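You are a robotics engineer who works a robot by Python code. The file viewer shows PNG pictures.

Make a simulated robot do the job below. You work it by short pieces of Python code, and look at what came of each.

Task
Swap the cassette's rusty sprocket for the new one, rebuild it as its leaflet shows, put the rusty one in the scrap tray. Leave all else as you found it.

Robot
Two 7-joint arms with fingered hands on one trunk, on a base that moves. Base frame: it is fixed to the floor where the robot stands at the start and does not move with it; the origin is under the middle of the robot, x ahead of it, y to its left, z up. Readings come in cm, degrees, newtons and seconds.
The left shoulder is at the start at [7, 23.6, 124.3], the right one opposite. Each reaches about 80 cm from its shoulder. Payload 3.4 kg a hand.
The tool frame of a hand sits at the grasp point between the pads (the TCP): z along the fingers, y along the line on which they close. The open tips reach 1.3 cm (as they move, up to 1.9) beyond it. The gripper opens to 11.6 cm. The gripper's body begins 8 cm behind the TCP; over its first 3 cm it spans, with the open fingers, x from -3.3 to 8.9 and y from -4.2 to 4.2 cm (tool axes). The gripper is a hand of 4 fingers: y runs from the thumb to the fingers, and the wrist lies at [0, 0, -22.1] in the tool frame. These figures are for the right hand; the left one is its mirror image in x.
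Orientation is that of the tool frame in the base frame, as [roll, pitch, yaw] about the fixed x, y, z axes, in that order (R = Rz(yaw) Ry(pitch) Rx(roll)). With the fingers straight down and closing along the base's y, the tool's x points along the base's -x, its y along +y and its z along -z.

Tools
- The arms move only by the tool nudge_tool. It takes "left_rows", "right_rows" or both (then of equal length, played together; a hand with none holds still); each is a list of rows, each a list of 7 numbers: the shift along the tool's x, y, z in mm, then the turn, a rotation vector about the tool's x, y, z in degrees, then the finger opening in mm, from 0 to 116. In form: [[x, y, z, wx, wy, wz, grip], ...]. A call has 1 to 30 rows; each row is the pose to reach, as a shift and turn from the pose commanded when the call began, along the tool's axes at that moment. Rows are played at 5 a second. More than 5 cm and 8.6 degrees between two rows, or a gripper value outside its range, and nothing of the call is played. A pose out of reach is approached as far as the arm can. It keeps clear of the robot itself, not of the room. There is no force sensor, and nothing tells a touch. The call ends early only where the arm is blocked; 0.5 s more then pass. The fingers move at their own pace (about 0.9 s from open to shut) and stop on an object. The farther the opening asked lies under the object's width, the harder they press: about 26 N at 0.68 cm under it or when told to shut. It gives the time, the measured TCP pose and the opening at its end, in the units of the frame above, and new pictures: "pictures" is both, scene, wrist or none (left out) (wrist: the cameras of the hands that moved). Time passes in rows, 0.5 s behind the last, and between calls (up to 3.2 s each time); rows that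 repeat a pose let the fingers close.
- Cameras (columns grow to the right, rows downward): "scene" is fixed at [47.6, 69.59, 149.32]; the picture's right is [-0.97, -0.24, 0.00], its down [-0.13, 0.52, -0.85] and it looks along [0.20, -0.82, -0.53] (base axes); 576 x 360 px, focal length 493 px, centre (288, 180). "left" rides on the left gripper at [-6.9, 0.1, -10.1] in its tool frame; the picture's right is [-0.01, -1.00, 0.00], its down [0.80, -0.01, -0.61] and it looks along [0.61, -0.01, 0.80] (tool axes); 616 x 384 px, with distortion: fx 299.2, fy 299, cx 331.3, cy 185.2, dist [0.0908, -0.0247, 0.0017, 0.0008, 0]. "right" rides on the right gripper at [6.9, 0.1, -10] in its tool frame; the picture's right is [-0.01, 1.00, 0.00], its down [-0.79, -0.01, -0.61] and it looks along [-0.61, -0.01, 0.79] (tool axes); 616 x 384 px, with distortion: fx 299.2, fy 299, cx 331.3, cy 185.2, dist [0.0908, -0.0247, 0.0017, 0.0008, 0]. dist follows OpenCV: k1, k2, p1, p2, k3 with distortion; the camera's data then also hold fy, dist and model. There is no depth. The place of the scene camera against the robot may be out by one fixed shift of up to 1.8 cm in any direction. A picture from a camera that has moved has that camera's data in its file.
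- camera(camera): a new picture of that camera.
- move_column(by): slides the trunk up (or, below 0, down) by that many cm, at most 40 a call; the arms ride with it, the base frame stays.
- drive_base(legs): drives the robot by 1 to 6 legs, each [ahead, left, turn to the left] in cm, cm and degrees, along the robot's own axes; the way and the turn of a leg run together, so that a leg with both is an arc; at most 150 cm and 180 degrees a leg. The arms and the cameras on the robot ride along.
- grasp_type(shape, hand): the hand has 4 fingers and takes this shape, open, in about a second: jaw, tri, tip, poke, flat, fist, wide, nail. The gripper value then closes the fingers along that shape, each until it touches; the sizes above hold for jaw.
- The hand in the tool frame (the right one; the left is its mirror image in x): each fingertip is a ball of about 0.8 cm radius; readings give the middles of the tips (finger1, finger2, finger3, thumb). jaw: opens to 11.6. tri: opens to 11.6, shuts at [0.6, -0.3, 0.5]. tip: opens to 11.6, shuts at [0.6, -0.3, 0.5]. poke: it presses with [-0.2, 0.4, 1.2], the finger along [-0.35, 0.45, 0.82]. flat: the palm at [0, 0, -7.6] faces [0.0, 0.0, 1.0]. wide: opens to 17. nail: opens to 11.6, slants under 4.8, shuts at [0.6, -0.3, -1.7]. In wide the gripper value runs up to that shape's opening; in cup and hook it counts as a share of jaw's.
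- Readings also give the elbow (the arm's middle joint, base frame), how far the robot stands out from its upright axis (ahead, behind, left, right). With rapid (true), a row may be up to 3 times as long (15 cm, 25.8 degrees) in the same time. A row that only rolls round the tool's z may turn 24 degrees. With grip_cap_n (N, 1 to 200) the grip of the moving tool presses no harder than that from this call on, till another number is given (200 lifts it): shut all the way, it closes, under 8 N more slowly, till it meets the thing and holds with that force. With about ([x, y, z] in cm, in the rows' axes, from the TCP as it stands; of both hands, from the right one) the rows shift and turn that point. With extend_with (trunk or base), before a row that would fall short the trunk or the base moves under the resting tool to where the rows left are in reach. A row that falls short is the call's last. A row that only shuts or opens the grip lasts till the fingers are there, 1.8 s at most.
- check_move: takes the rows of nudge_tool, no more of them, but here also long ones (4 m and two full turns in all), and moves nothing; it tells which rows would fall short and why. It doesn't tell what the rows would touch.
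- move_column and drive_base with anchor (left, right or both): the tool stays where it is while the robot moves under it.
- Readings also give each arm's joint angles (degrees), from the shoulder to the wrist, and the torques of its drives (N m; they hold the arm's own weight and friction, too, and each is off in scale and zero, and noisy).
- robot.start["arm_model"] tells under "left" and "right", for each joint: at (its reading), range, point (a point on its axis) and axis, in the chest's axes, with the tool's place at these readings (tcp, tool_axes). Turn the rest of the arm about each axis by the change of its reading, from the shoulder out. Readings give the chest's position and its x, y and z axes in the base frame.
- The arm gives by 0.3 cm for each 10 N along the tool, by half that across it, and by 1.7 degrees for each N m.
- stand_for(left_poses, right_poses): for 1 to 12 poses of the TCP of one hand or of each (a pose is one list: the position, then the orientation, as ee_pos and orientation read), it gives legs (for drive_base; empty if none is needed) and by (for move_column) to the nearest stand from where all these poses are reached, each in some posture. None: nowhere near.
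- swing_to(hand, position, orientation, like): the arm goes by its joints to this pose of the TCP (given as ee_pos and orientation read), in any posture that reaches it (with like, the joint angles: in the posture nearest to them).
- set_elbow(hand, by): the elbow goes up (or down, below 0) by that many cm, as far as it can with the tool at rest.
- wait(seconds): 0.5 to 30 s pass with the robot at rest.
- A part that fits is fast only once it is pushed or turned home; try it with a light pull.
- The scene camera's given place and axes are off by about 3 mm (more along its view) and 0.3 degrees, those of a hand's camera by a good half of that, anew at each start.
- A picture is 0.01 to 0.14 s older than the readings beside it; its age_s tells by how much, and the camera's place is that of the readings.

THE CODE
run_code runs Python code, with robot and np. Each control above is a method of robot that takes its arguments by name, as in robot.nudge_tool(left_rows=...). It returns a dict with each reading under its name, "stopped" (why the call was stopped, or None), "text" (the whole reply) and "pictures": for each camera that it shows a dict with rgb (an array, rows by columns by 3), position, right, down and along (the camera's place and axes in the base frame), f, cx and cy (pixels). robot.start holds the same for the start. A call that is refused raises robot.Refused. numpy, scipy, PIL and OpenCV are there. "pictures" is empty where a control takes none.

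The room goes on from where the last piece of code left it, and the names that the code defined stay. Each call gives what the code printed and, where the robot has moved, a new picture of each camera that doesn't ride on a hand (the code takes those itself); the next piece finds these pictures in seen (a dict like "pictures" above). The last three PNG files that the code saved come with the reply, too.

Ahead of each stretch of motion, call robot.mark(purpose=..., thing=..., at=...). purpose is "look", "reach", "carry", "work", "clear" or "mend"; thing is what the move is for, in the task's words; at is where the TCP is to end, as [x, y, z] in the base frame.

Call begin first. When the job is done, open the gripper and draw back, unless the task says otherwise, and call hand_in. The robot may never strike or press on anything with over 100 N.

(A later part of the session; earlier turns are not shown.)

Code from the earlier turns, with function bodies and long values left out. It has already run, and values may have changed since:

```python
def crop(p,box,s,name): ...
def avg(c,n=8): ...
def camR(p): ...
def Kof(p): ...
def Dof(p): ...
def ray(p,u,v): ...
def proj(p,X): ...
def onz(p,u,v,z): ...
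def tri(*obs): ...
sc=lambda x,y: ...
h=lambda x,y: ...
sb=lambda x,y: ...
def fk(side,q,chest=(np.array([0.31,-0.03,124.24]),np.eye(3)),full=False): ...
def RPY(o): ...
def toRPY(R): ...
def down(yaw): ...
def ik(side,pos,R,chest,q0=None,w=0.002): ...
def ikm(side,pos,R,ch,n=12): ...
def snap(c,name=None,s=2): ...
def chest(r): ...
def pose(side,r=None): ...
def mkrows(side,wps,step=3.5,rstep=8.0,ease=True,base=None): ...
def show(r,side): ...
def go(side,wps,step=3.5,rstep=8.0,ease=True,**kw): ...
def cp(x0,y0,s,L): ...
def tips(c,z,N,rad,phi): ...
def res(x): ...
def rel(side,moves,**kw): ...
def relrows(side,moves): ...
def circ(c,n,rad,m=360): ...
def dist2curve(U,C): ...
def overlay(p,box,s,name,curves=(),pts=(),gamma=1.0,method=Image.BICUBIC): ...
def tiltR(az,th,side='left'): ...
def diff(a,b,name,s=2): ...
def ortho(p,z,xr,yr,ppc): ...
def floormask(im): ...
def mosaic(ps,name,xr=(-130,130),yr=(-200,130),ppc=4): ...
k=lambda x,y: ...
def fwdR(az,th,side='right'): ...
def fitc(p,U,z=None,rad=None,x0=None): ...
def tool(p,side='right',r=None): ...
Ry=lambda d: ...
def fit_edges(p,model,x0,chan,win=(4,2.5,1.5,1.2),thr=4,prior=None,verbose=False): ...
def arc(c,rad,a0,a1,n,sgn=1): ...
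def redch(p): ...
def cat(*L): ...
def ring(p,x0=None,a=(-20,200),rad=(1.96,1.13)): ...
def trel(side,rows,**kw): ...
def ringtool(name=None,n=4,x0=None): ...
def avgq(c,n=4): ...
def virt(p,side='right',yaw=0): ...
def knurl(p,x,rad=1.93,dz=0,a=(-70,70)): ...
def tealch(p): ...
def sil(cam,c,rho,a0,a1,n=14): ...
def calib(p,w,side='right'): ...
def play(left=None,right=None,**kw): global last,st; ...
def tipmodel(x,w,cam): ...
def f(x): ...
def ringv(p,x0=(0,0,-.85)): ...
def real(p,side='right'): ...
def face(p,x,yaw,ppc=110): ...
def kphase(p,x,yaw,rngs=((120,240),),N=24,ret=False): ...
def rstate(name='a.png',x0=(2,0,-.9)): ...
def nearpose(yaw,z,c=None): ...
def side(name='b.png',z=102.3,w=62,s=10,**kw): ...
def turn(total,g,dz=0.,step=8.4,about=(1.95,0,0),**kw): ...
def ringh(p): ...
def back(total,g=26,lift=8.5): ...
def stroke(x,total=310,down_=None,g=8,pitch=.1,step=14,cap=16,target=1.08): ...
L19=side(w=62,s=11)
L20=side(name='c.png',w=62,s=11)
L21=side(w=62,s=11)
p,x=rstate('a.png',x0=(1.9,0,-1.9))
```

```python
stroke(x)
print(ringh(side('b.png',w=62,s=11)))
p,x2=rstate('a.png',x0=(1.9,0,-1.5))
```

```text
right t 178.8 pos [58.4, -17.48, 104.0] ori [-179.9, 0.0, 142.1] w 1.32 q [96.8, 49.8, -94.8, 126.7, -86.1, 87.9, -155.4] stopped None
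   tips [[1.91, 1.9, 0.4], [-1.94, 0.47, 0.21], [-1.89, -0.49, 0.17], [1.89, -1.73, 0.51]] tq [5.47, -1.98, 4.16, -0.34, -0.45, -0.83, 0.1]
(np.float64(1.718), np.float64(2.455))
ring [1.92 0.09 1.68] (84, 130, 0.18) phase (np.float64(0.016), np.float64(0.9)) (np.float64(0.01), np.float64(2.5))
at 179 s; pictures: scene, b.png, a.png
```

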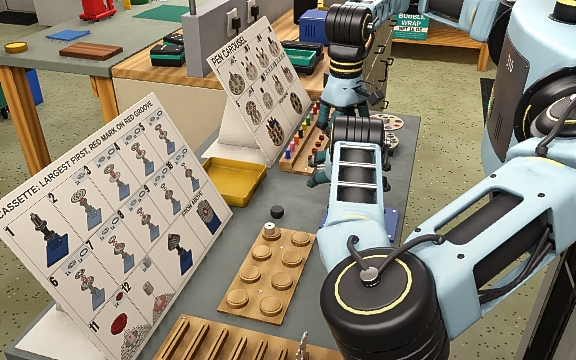

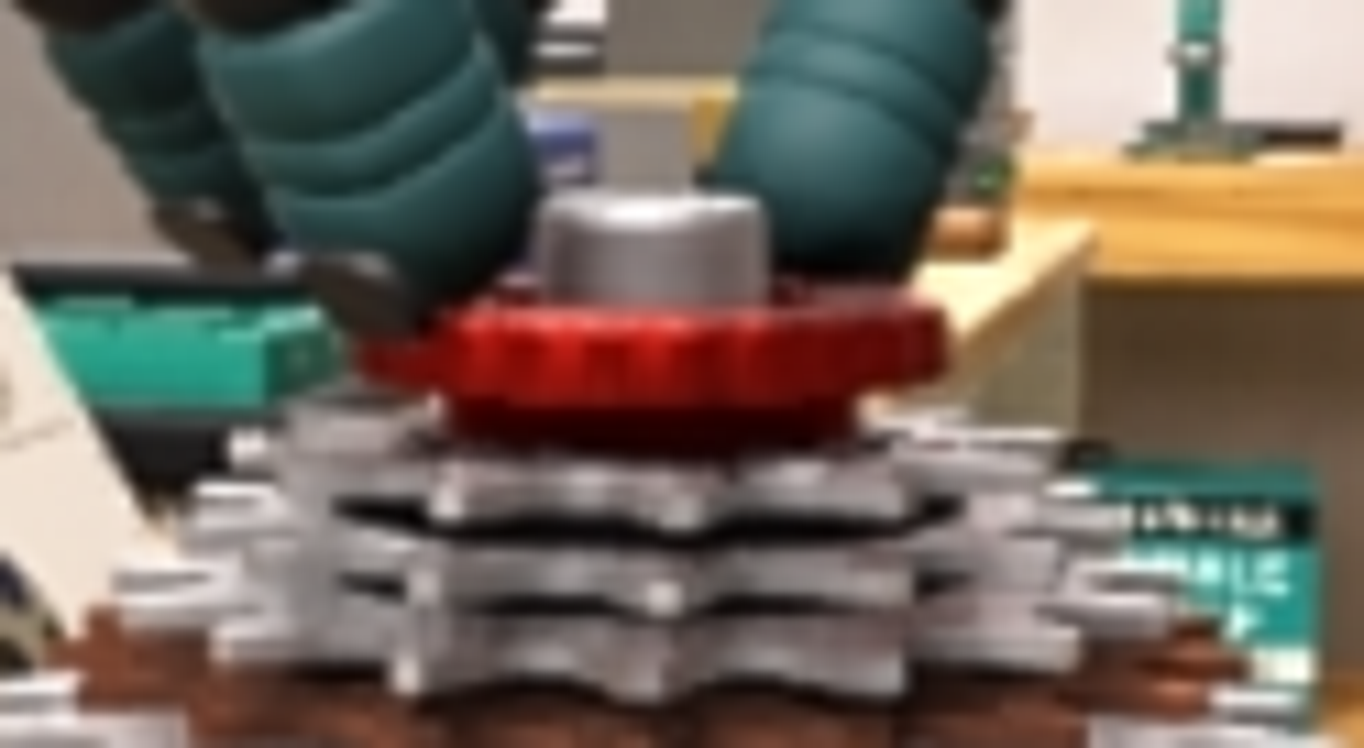

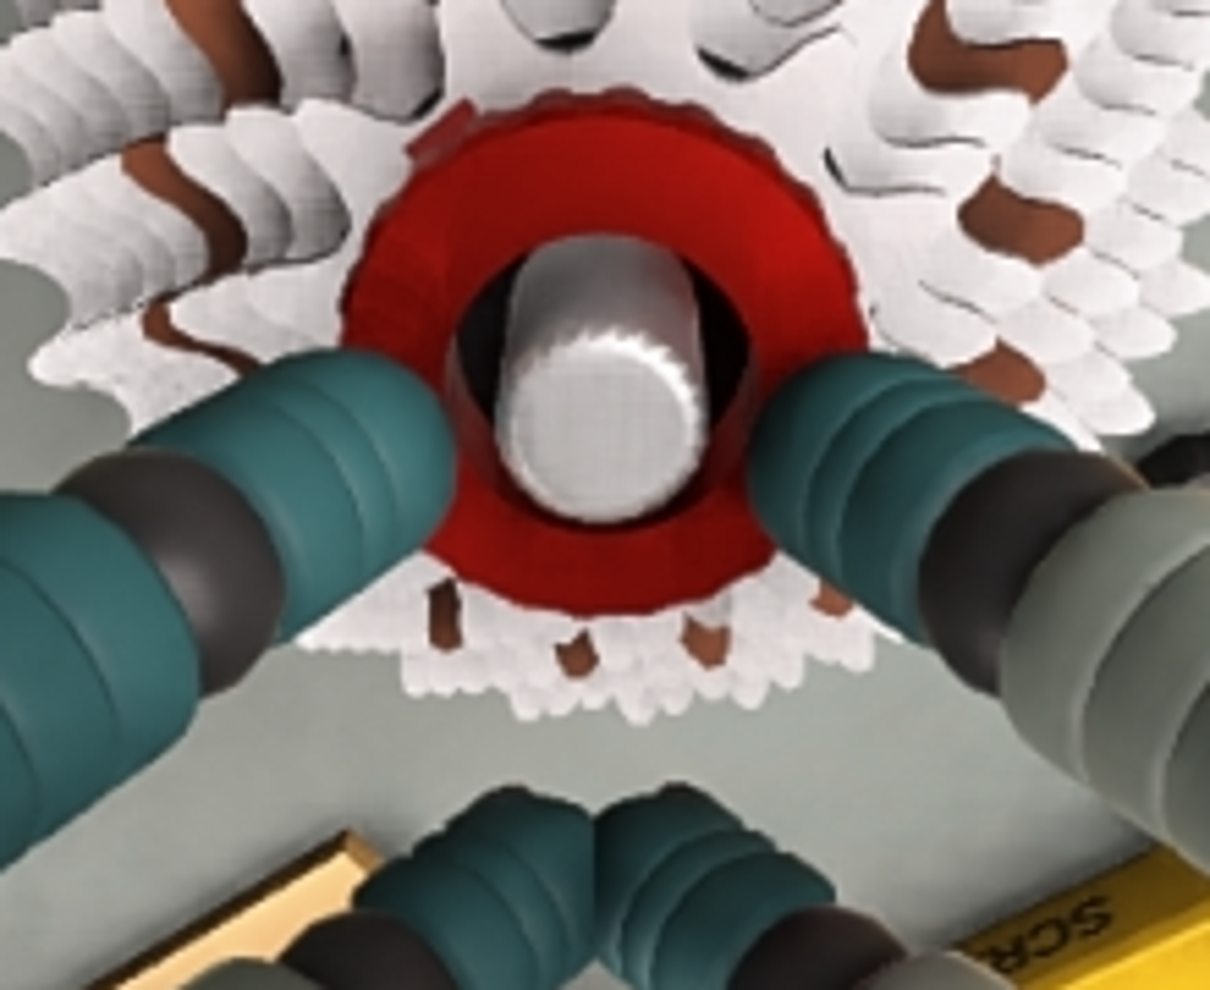

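```python
trel('right',[[0,0,-3,0,0,0,8],[0,0,-6,0,0,0,8],[0,0,-8.5,0,0,0,8]])
print(ringh(side('b.png',w=62,s=11)))
p,x2=rstate('a.png',x0=(1.9,0,-1.6))
```

```text
right t 179.6 pos [58.42, -17.46, 104.03] ori [-179.5, -0.2, 142.2] w 1.27 q [96.9, 49.6, -94.6, 126.8, -85.8, 88.2, -155.3] stopped None
   tips [[1.88, 1.88, 0.53], [-1.94, 0.47, 0.21], [-1.89, -0.49, 0.17], [1.89, -1.73, 0.51]] tq [12.84, -1.4, 11.68, -0.4, -0.35, -0.53, 0.17]
(np.float64(1.742), np.float64(2.468))
ring [1.93 0.08 1.68] (85, 130, 0.11) phase (np.float64(0.015), np.float64(1.3)) (np.float64(0.011), np.float64(2.6))
at 180 s; pictures: scene, b.png, a.png
```

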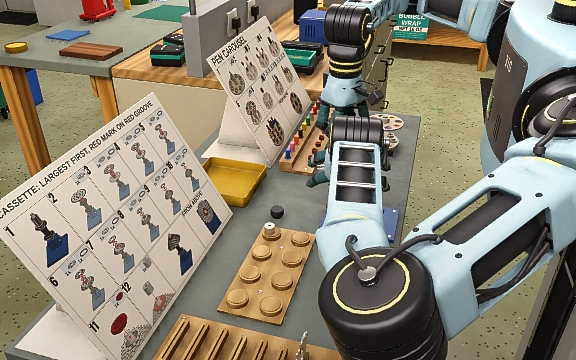

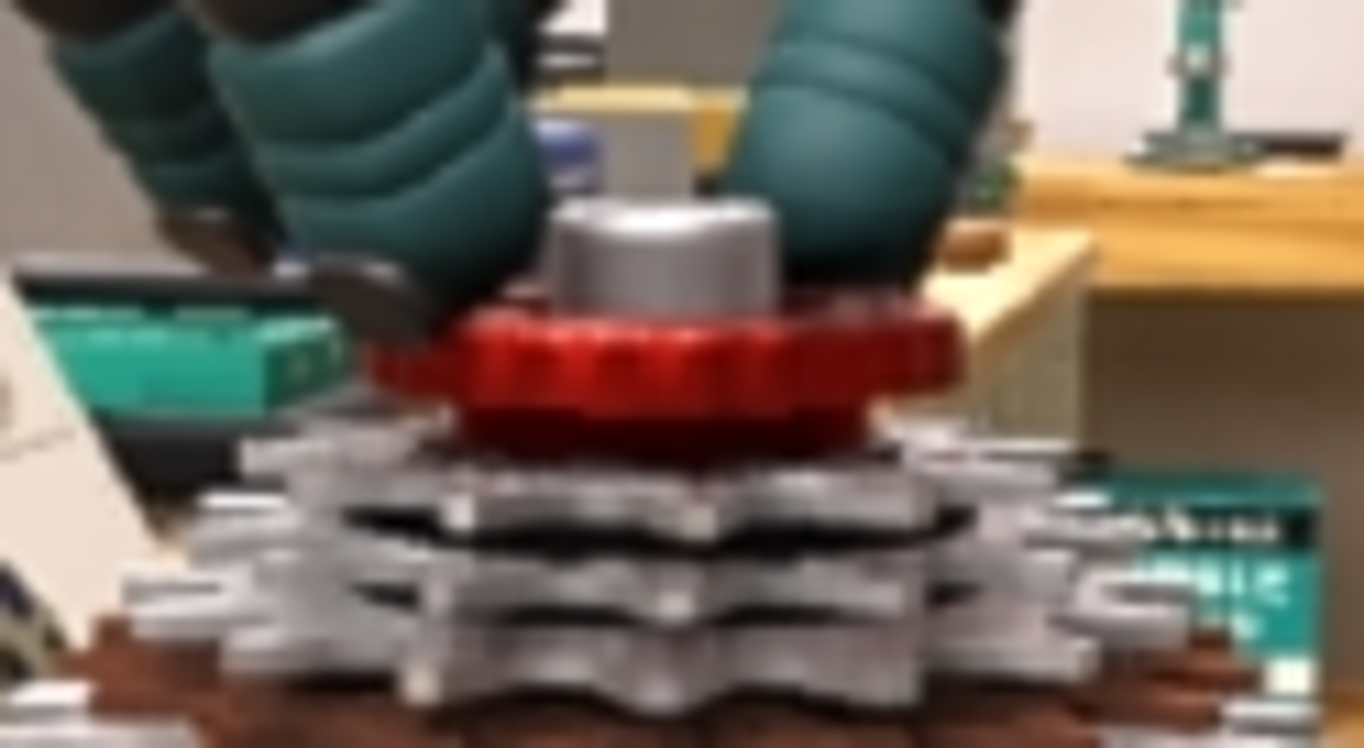

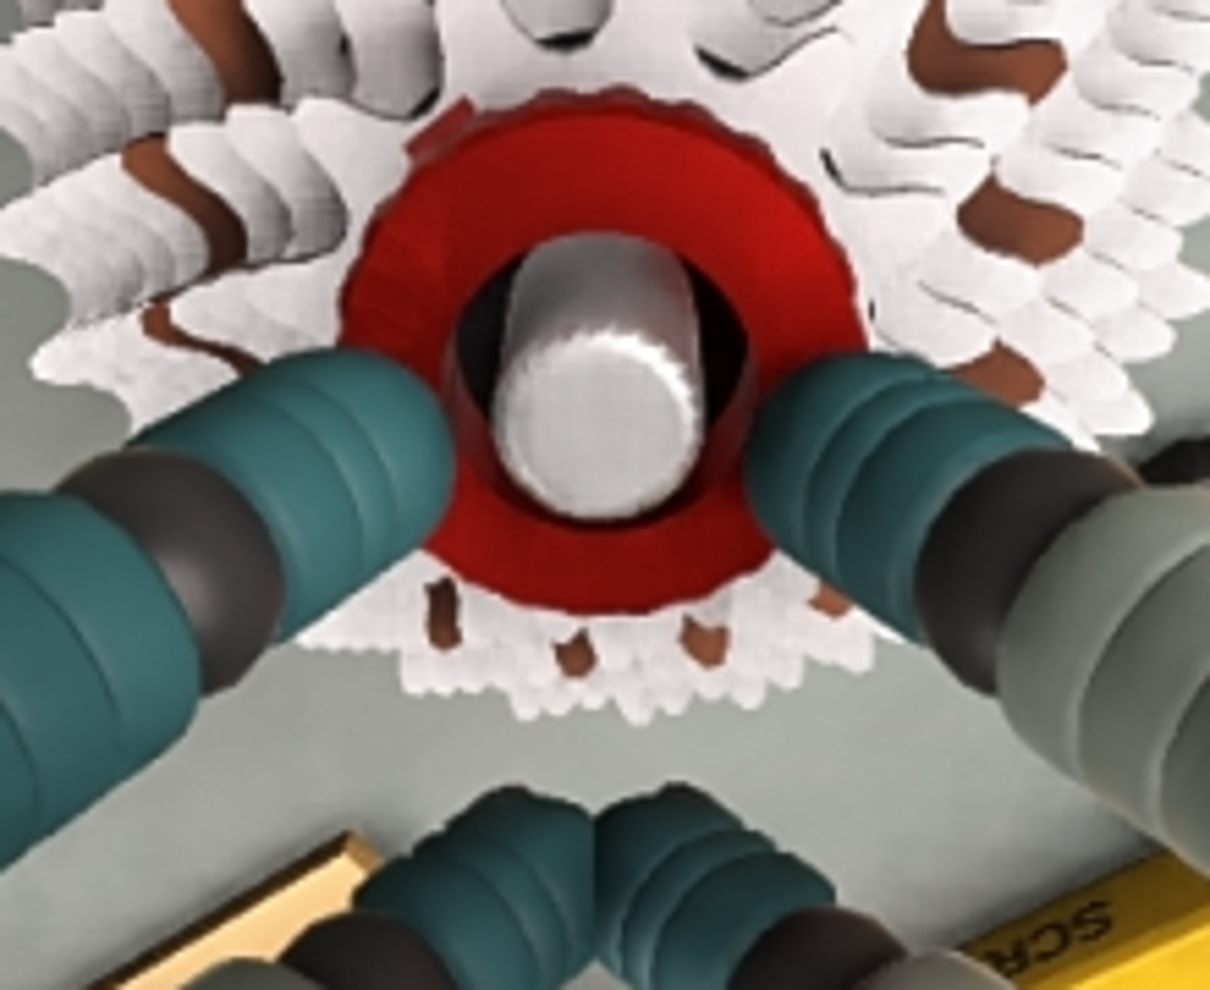

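```python
def back2(total,g=26,lift=1.0):
    n=int(np.ceil(abs(total)/20))+1;w=np.ones(n);w[0]=w[-1]=.5;A=np.cumsum(w)/w.sum()*total
    rows=[[0,0,0,0,0,0,g],[0,0,-lift,0,0,0,g]]+[[0,0,-lift,0,0,a_,g] for a_ in A]
    return trel('right',rows,about=[1.95,0,0],rapid=True)
back2(310)
p,x=rstate('a.png',x0=(1.9,0,-1.9))
print(ringh(side('b.png',w=62,s=11)))
```

```text
right t 184.5 pos [58.92, -15.74, 104.37] ori [-179.8, 0.0, -167.9] w 2.76 q [106.0, 45.0, -103.0, 124.9, -81.8, 82.5, 156.0] stopped None
   tips [[1.91, 2.05, 0.58], [-1.86, 2.13, 0.5], [-1.89, -2.07, 0.37], [1.89, -2.2, 0.35]] tq [10.58, -1.08, 8.35, -0.66, -0.19, 0.0, 0.1]
ring [1.92 0.02 2.05] (104, 130, 0.19) phase (np.float64(0.015), np.float64(1.7)) (np.float64(0.011), np.float64(1.2))
(np.float64(1.72), np.float64(2.449))
at 185 s; pictures: scene, a.png, b.png
```

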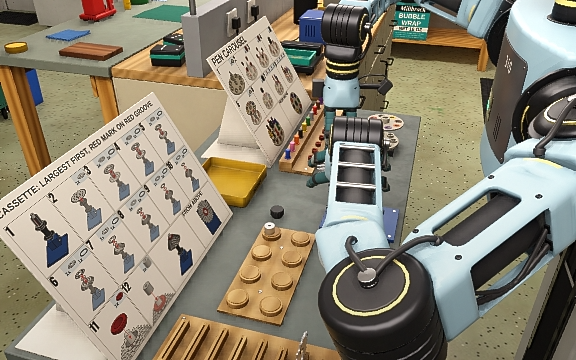

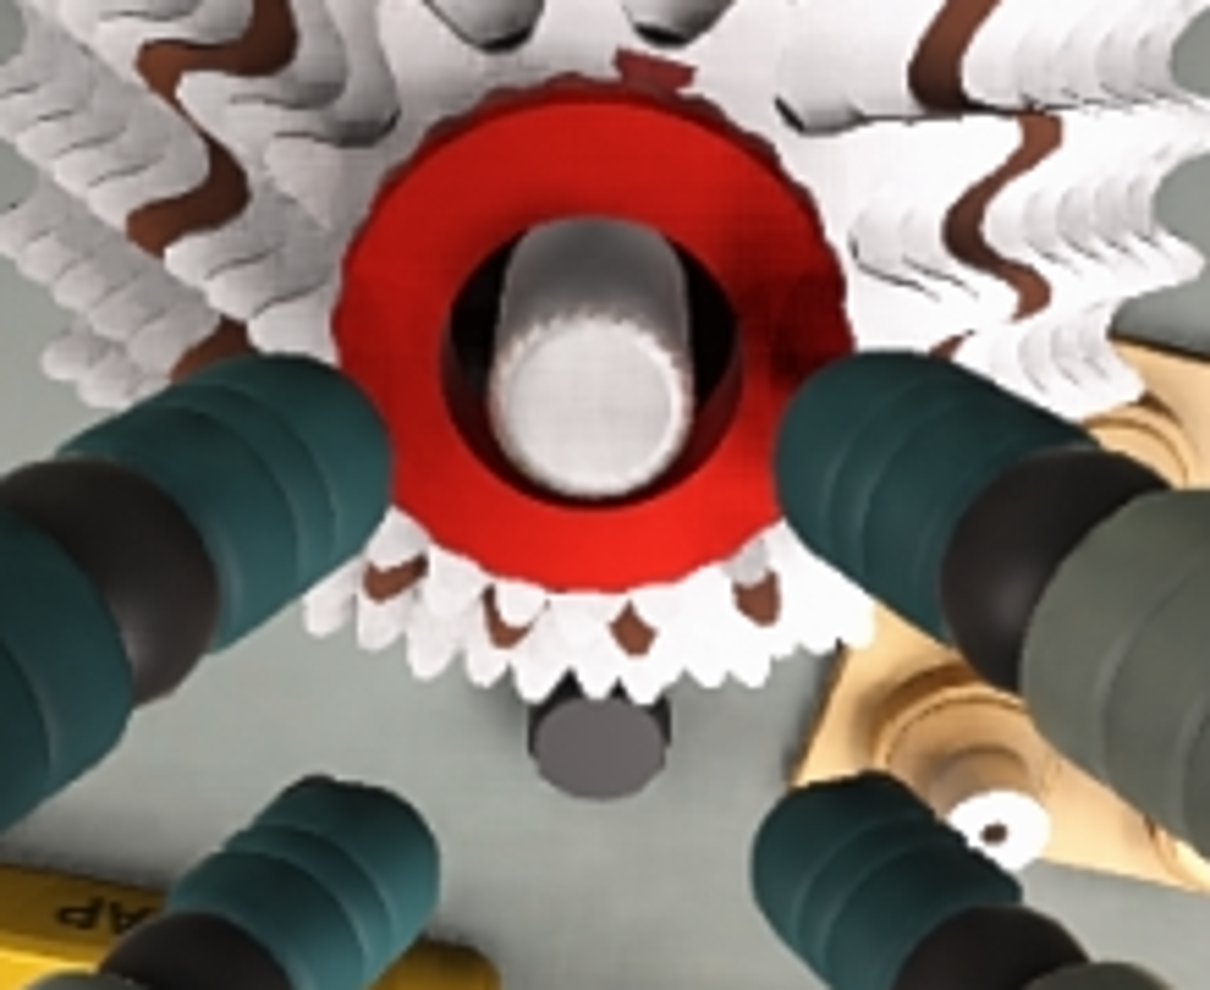

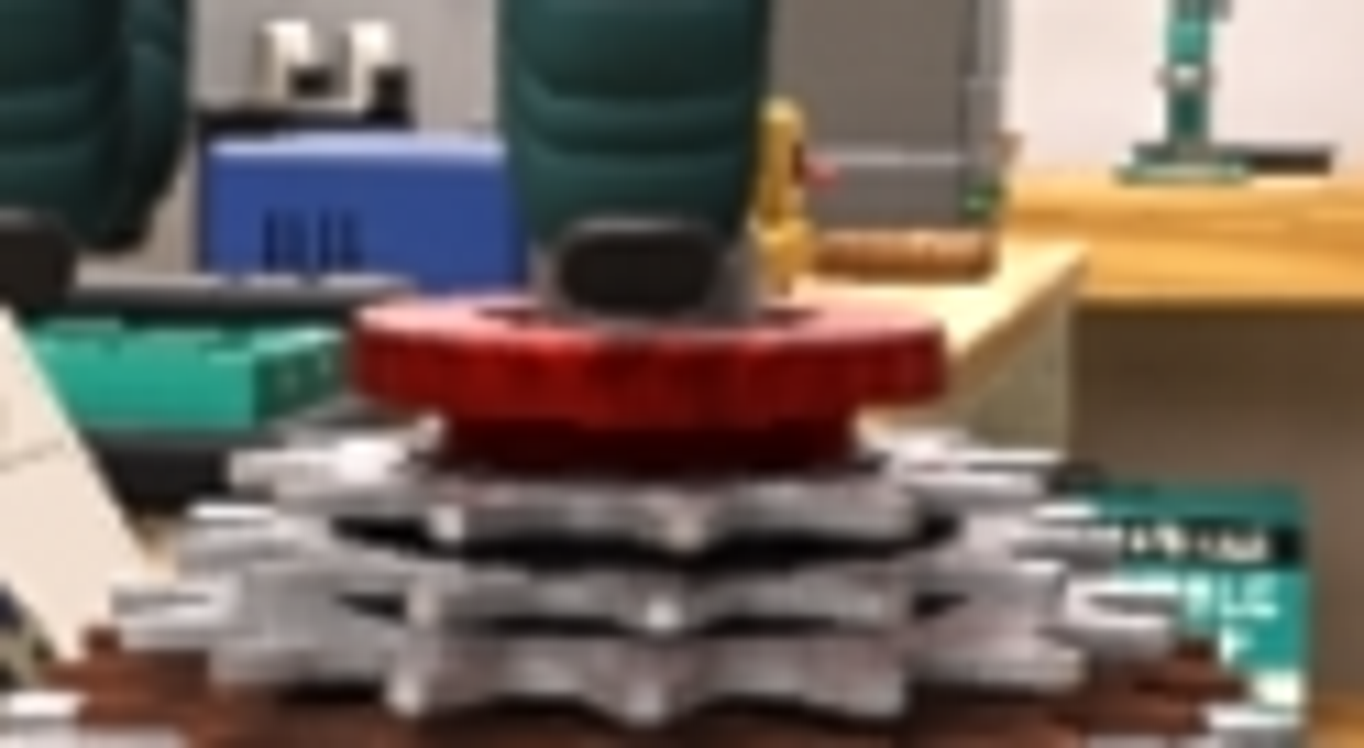

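```python
stroke(x,target=1.15)
print(ringh(side('c.png',w=62,s=11)))
trel('right',[[0,0,-3,0,0,0,8],[0,0,-6,0,0,0,8],[0,0,-8,0,0,0,8]])
print(ringh(side('b.png',w=62,s=11)))
p,x2=rstate('a.png',x0=(1.9,0,-1.6))
```

```text
right t 190.9 pos [58.42, -17.14, 104.05] ori [-179.7, -0.1, 142.2] w 1.24 q [96.9, 49.3, -95.5, 126.5, -86.4, 87.3, -155.4] stopped None
   tips [[1.85, 0.97, 0.34], [-1.94, 0.78, 0.3], [-1.92, -0.75, 0.27], [1.89, -1.25, 0.25]] tq [7.74, -0.86, 3.92, -0.8, -0.7, -0.12, 0.03]
(np.float64(1.733), np.float64(2.46))
right t 192.0 pos [58.77, -17.26, 104.46] ori [-179.7, 0.2, 142.3] w 0.92 q [97.4, 49.5, -95.1, 126.9, -86.0, 87.9, -155.2] stopped None
   tips [[1.88, 0.54, 0.2], [-1.92, 0.54, 0.18], [-1.89, -0.7, 0.2], [1.87, -0.87, 0.29]] tq [10.3, -1.08, 7.92, -0.18, -0.04, 0.13, 0.1]
(np.float64(1.748), np.float64(2.483))
code76:6: RuntimeWarning: invalid value encountered in scalar divide
  v=map_coordinates(I,[U[:,1],U[:,0]],order=3);g=np.maximum(-np.gradient(v),0)**2;R_.append((g*rs).sum()/g.sum())
ring [ 1.87 -0.17  2.11] (75, 130, 0.19) phase (np.float64(nan), np.float64(nan)) (np.float64(0.013), np.float64(3.1))
at 192 s; pictures: scene, c.png, b.png, a.png
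```

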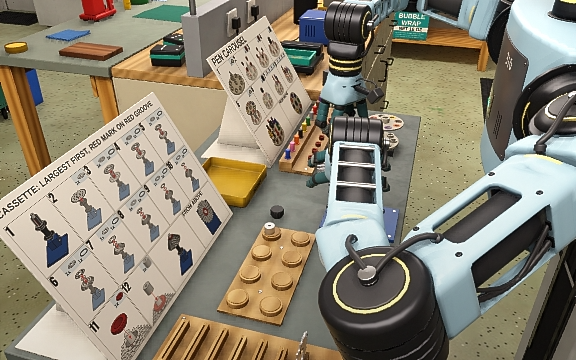

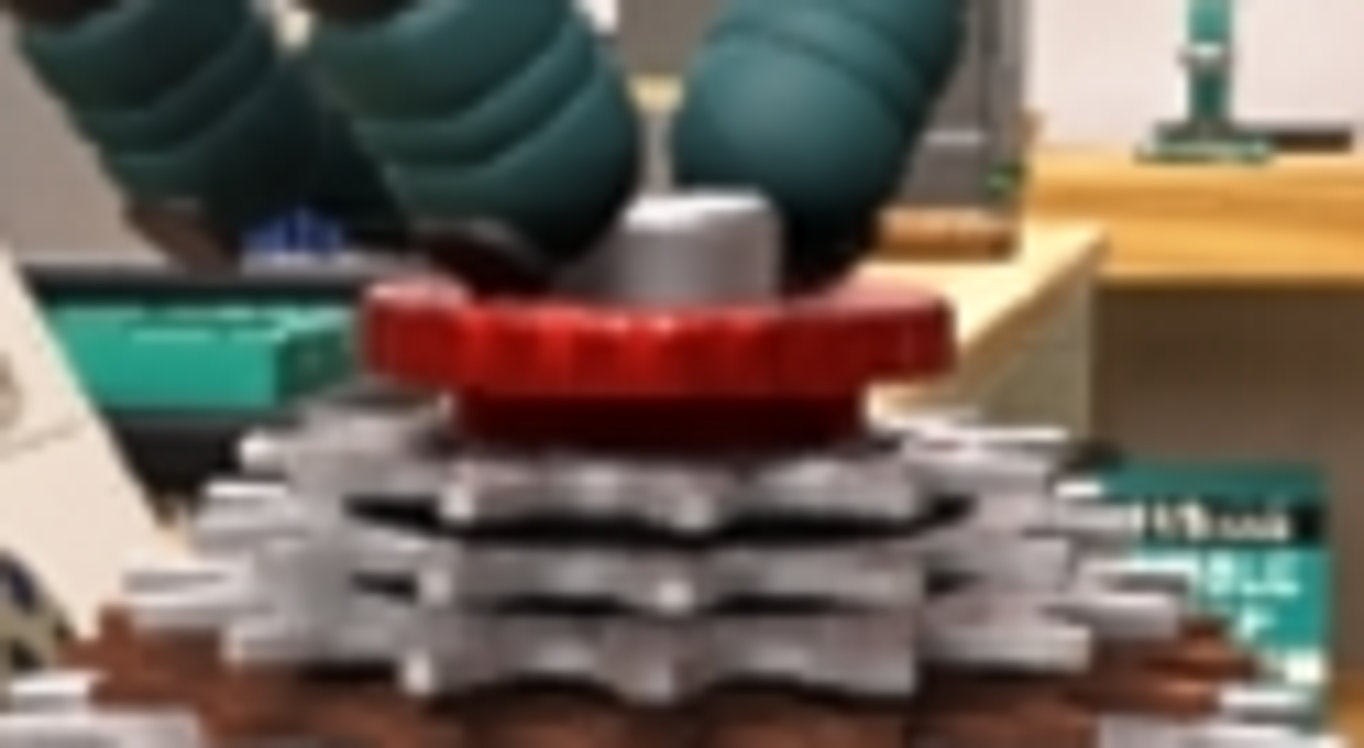

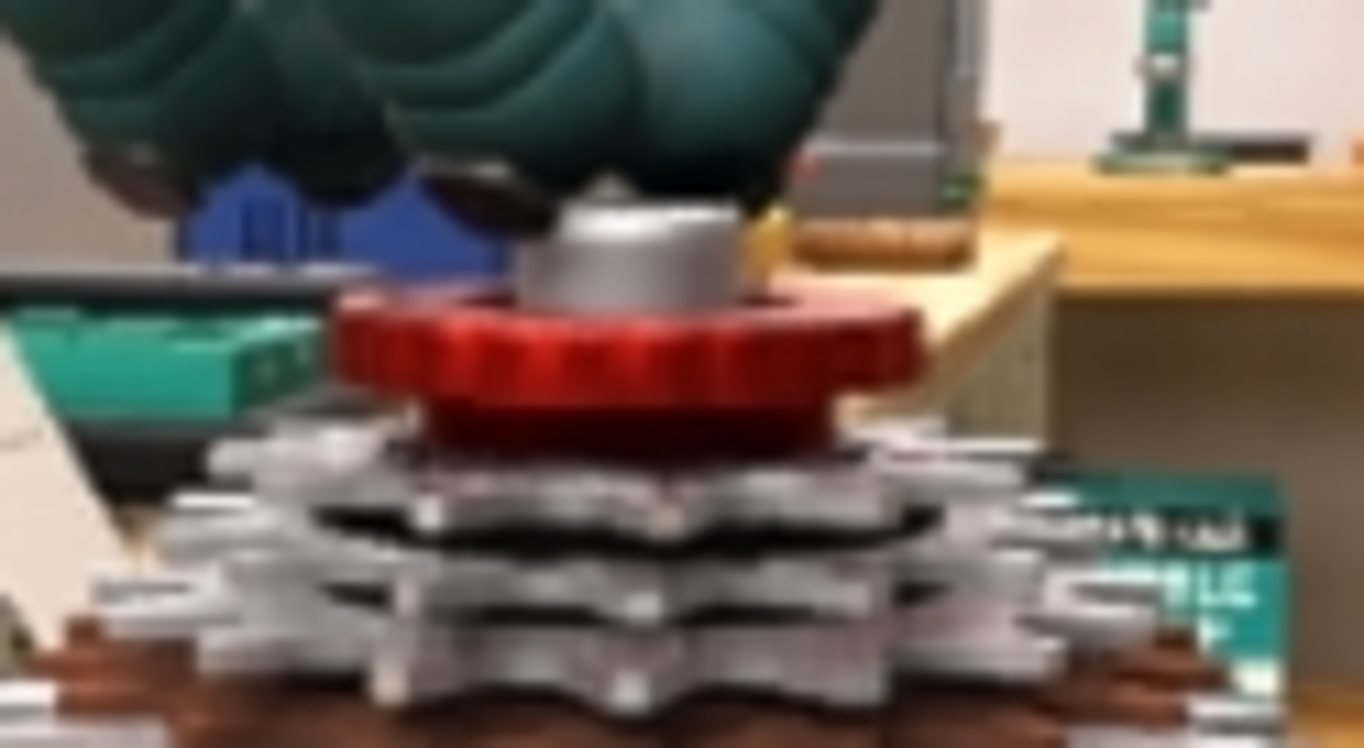

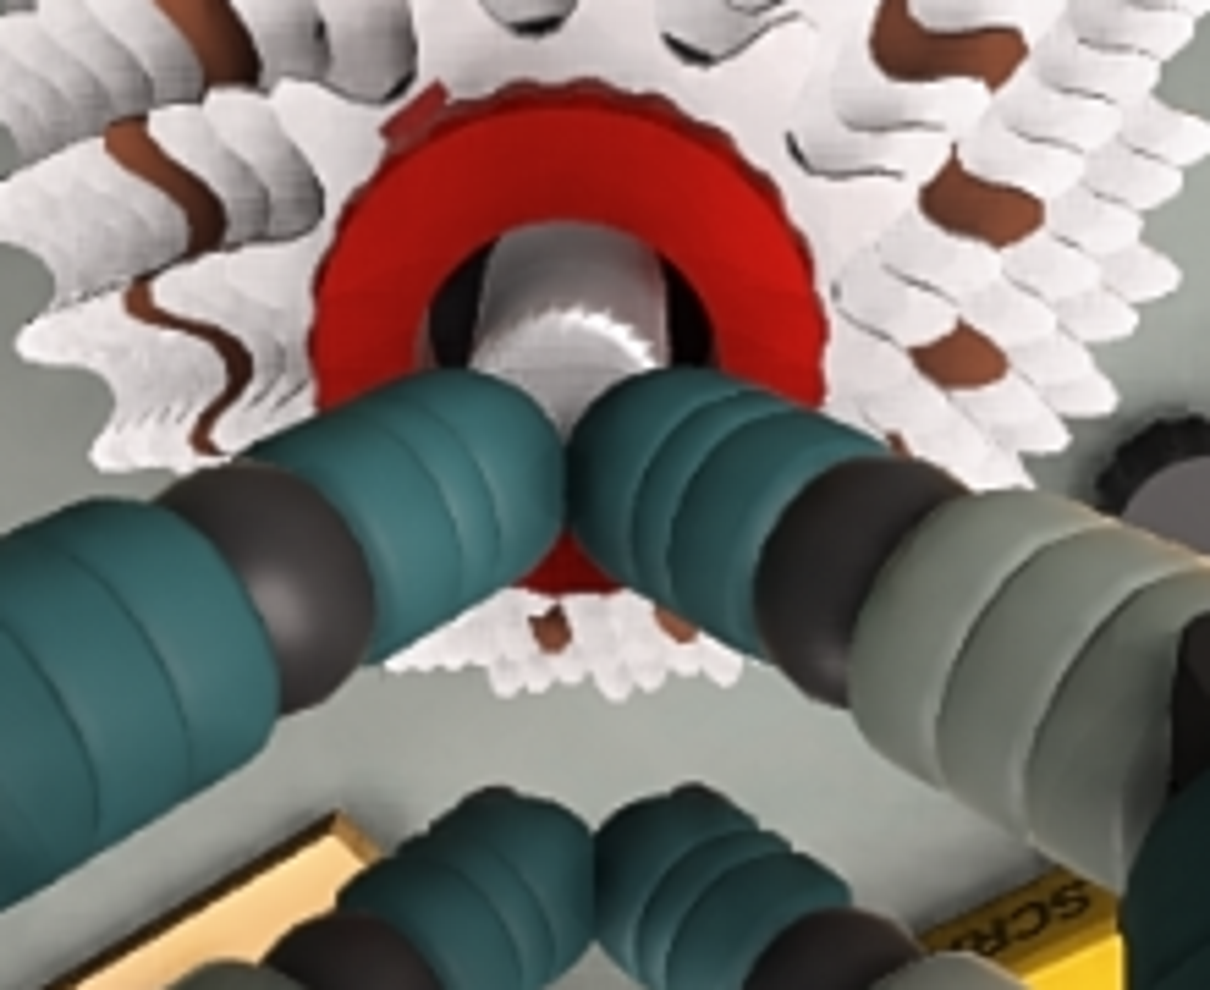

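```python
robot.mark(purpose='mend',thing='lockring',at=[58.9,-15.7,104.2])
back2(310,g=46,lift=0.0)
p,x=rstate('a.png',x0=(1.9,0,-2.0))
print(ringh(side('b.png',w=62,s=11)))
```

```text
right t 197.0 pos [59.01, -15.62, 104.2] ori [-180.0, -0.3, -167.8] w 4.65 q [107.9, 44.5, -105.3, 124.6, -80.8, 80.8, 155.3] stopped None
   tips [[1.85, 3.13, 0.47], [-1.97, 3.04, 0.51], [-1.96, -3.16, 0.48], [1.79, -3.09, 0.37]] tq [10.57, -1.13, 8.89, -0.59, -0.09, 0.07, 0.07]
ring [ 1.93 -0.04  1.98] (130, 130, 0.2) phase (np.float64(0.012), np.float64(1.9)) (np.float64(0.008), np.float64(1.1))
(np.float64(1.696), np.float64(2.455))
at 197 s; pictures: scene, a.png, b.png
```

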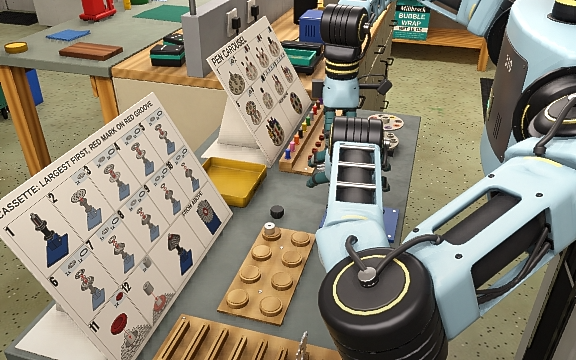

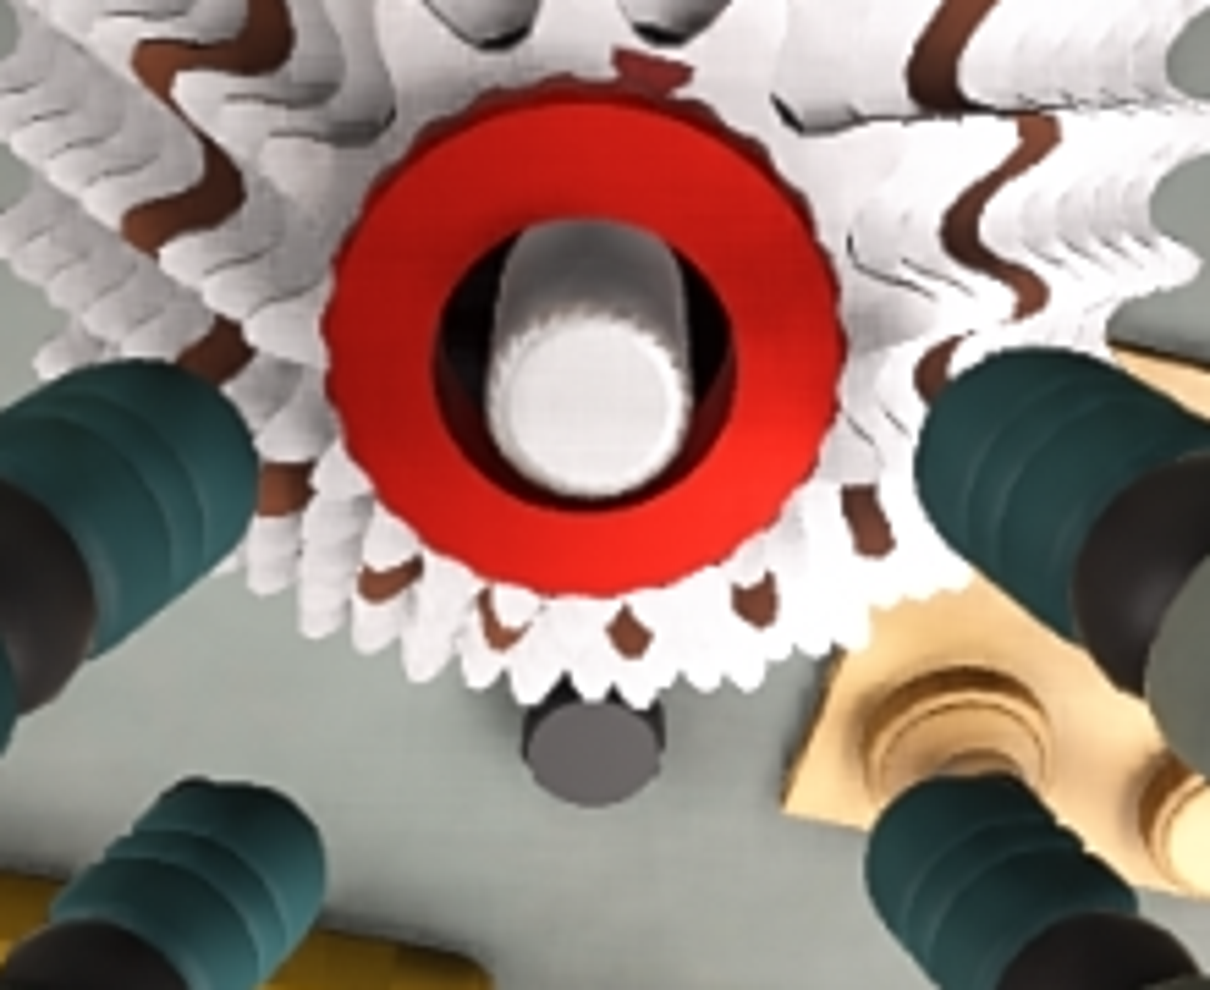

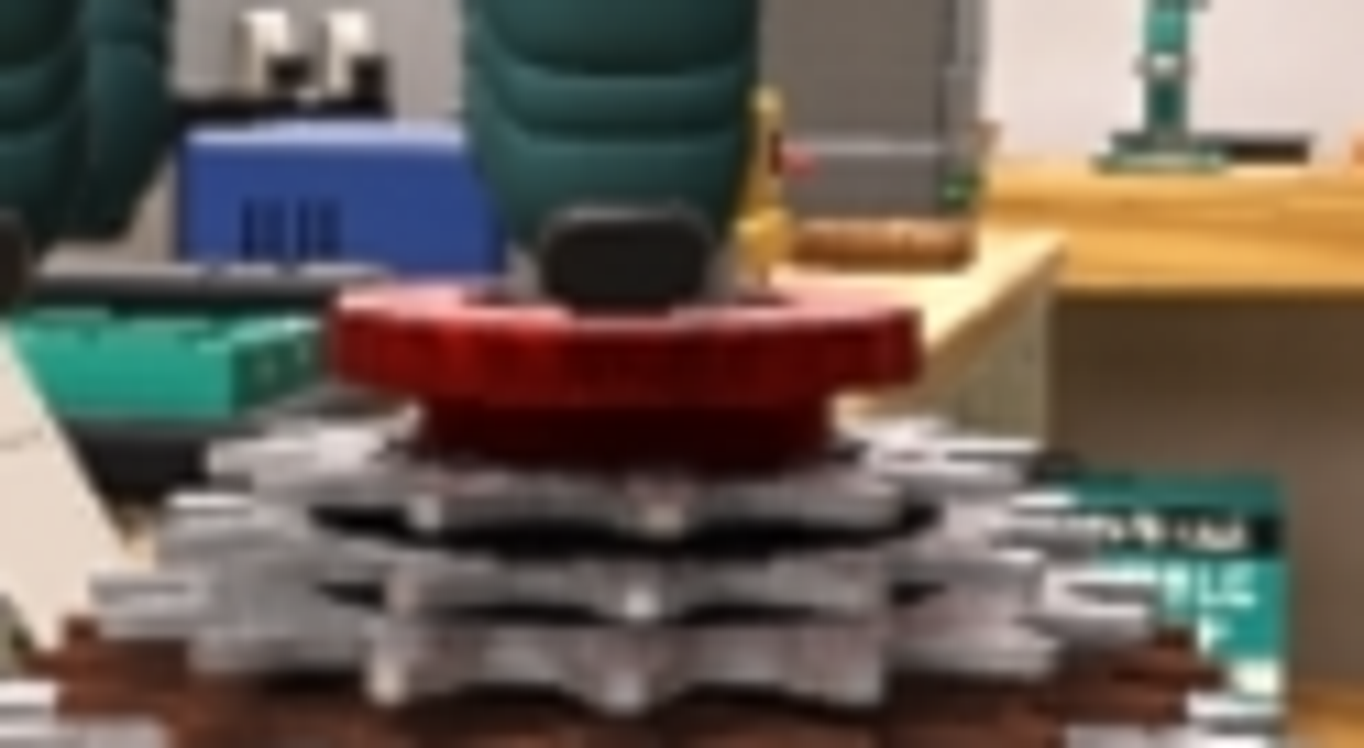

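```python
robot.mark(purpose='work',thing='lockring',at=[58.9,-15.6,103.25])
dx,dy,dz=(x[0]-1.92)*10,x[1]*10,(x[2]-0.98)*10
trel('right',[[dx,dy,dz*.6,0,0,0,44],[dx,dy,dz,0,0,0,42],[dx,dy,dz,0,0,0,20],[dx,dy,dz,0,0,0,20]],grip_cap_n=10)
p,x=rstate('a.png',x0=(1.9,0,-1.0))
print(ringh(side('b.png',w=62,s=11)))
```

```text
right t 198.9 pos [59.0, -15.77, 103.39] ori [-179.9, -0.4, -167.5] w 3.16 q [106.8, 44.5, -106.2, 124.6, -82.3, 79.9, 155.3] stopped None
   tips [[1.86, 2.48, 0.45], [-1.9, 1.52, 0.32], [-1.9, -1.75, 0.27], [1.8, -2.51, 0.38]] tq [10.28, -0.88, 8.04, -0.52, -0.07, 0.08, 0.02]
ring [2.03 0.04 0.93] (113, 130, 0.2) phase (np.float64(0.009), np.float64(1.1)) (np.float64(0.014), np.float64(0.4))
(np.float64(1.553), np.float64(2.199))
at 199 s; pictures: scene, a.png, b.png
```

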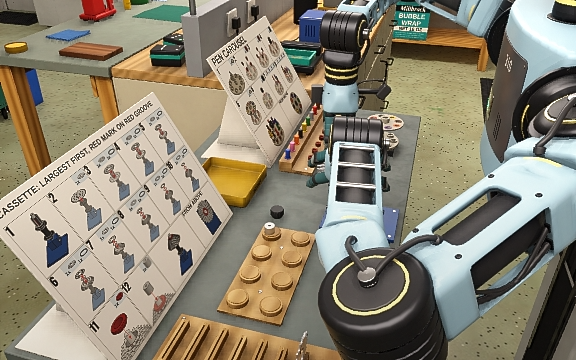

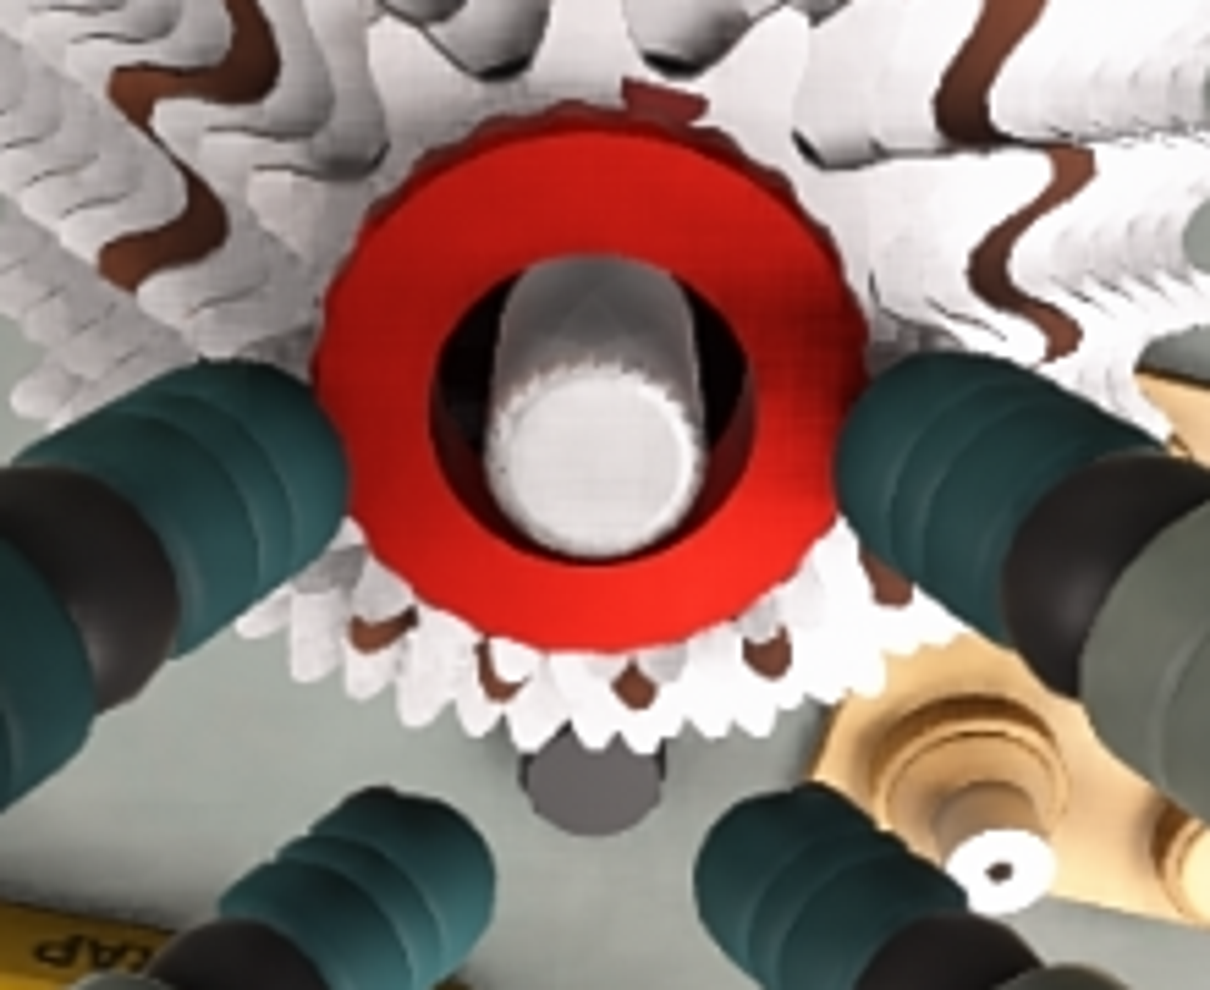

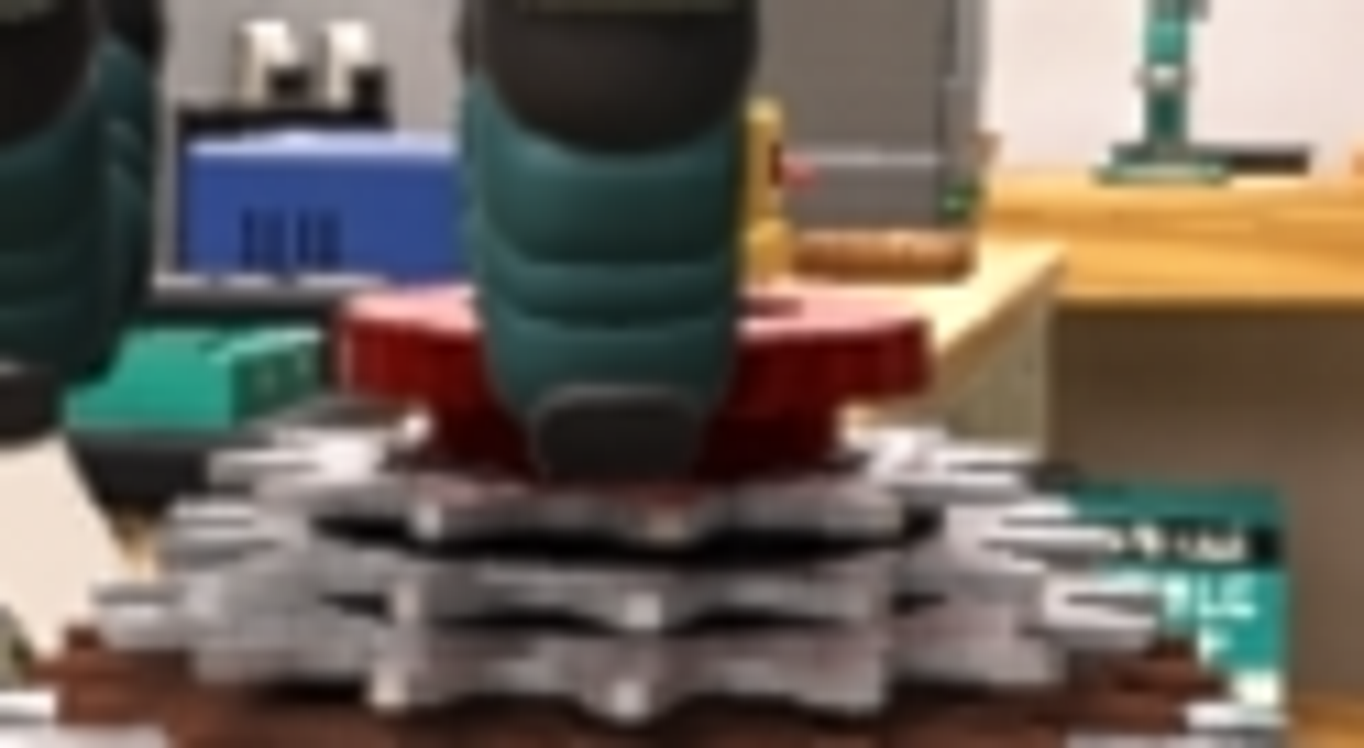

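```python
def spin(total,g,cx=1.98,cy=0.0,pitch=.1,step=14,extra=0.,**kw):
    n=int(np.ceil(abs(total)/step))+1;w=np.ones(n);w[0]=w[-1]=.5;A=np.cumsum(w)/w.sum()*total
    rows=[[0,0,-pitch*10*a_/360-extra*a_/total,0,0,-a_,g] for a_ in A]
    return trel('right',rows,about=[cx,cy,0],rapid=True,**kw)
spin(310,20,extra=0.5)
p,x=rstate('a.png',x0=(1.9,0,-1.0))
print(ringh(side('b.png',w=62,s=11)))
```

```text
right t 204.3 pos [58.54, -17.39, 103.78] ori [-179.8, -0.3, 142.3] w 2.49 q [99.8, 49.5, -98.6, 126.9, -85.4, 85.3, -155.7] stopped None
   tips [[1.93, 1.78, 0.35], [-1.93, 0.75, -0.06], [-1.9, -0.8, 0.02], [1.89, -1.87, 0.31]] tq [8.4, -0.9, 5.52, -0.53, -0.44, 0.1, -0.01]
ring [ 1.82 -0.06  1.43] (83, 130, 0.11) phase (np.float64(0.013), np.float64(4.0)) (np.float64(0.01), np.float64(1.1))
(np.float64(1.747), np.float64(2.477))
at 204 s; pictures: scene, a.png, b.png
```

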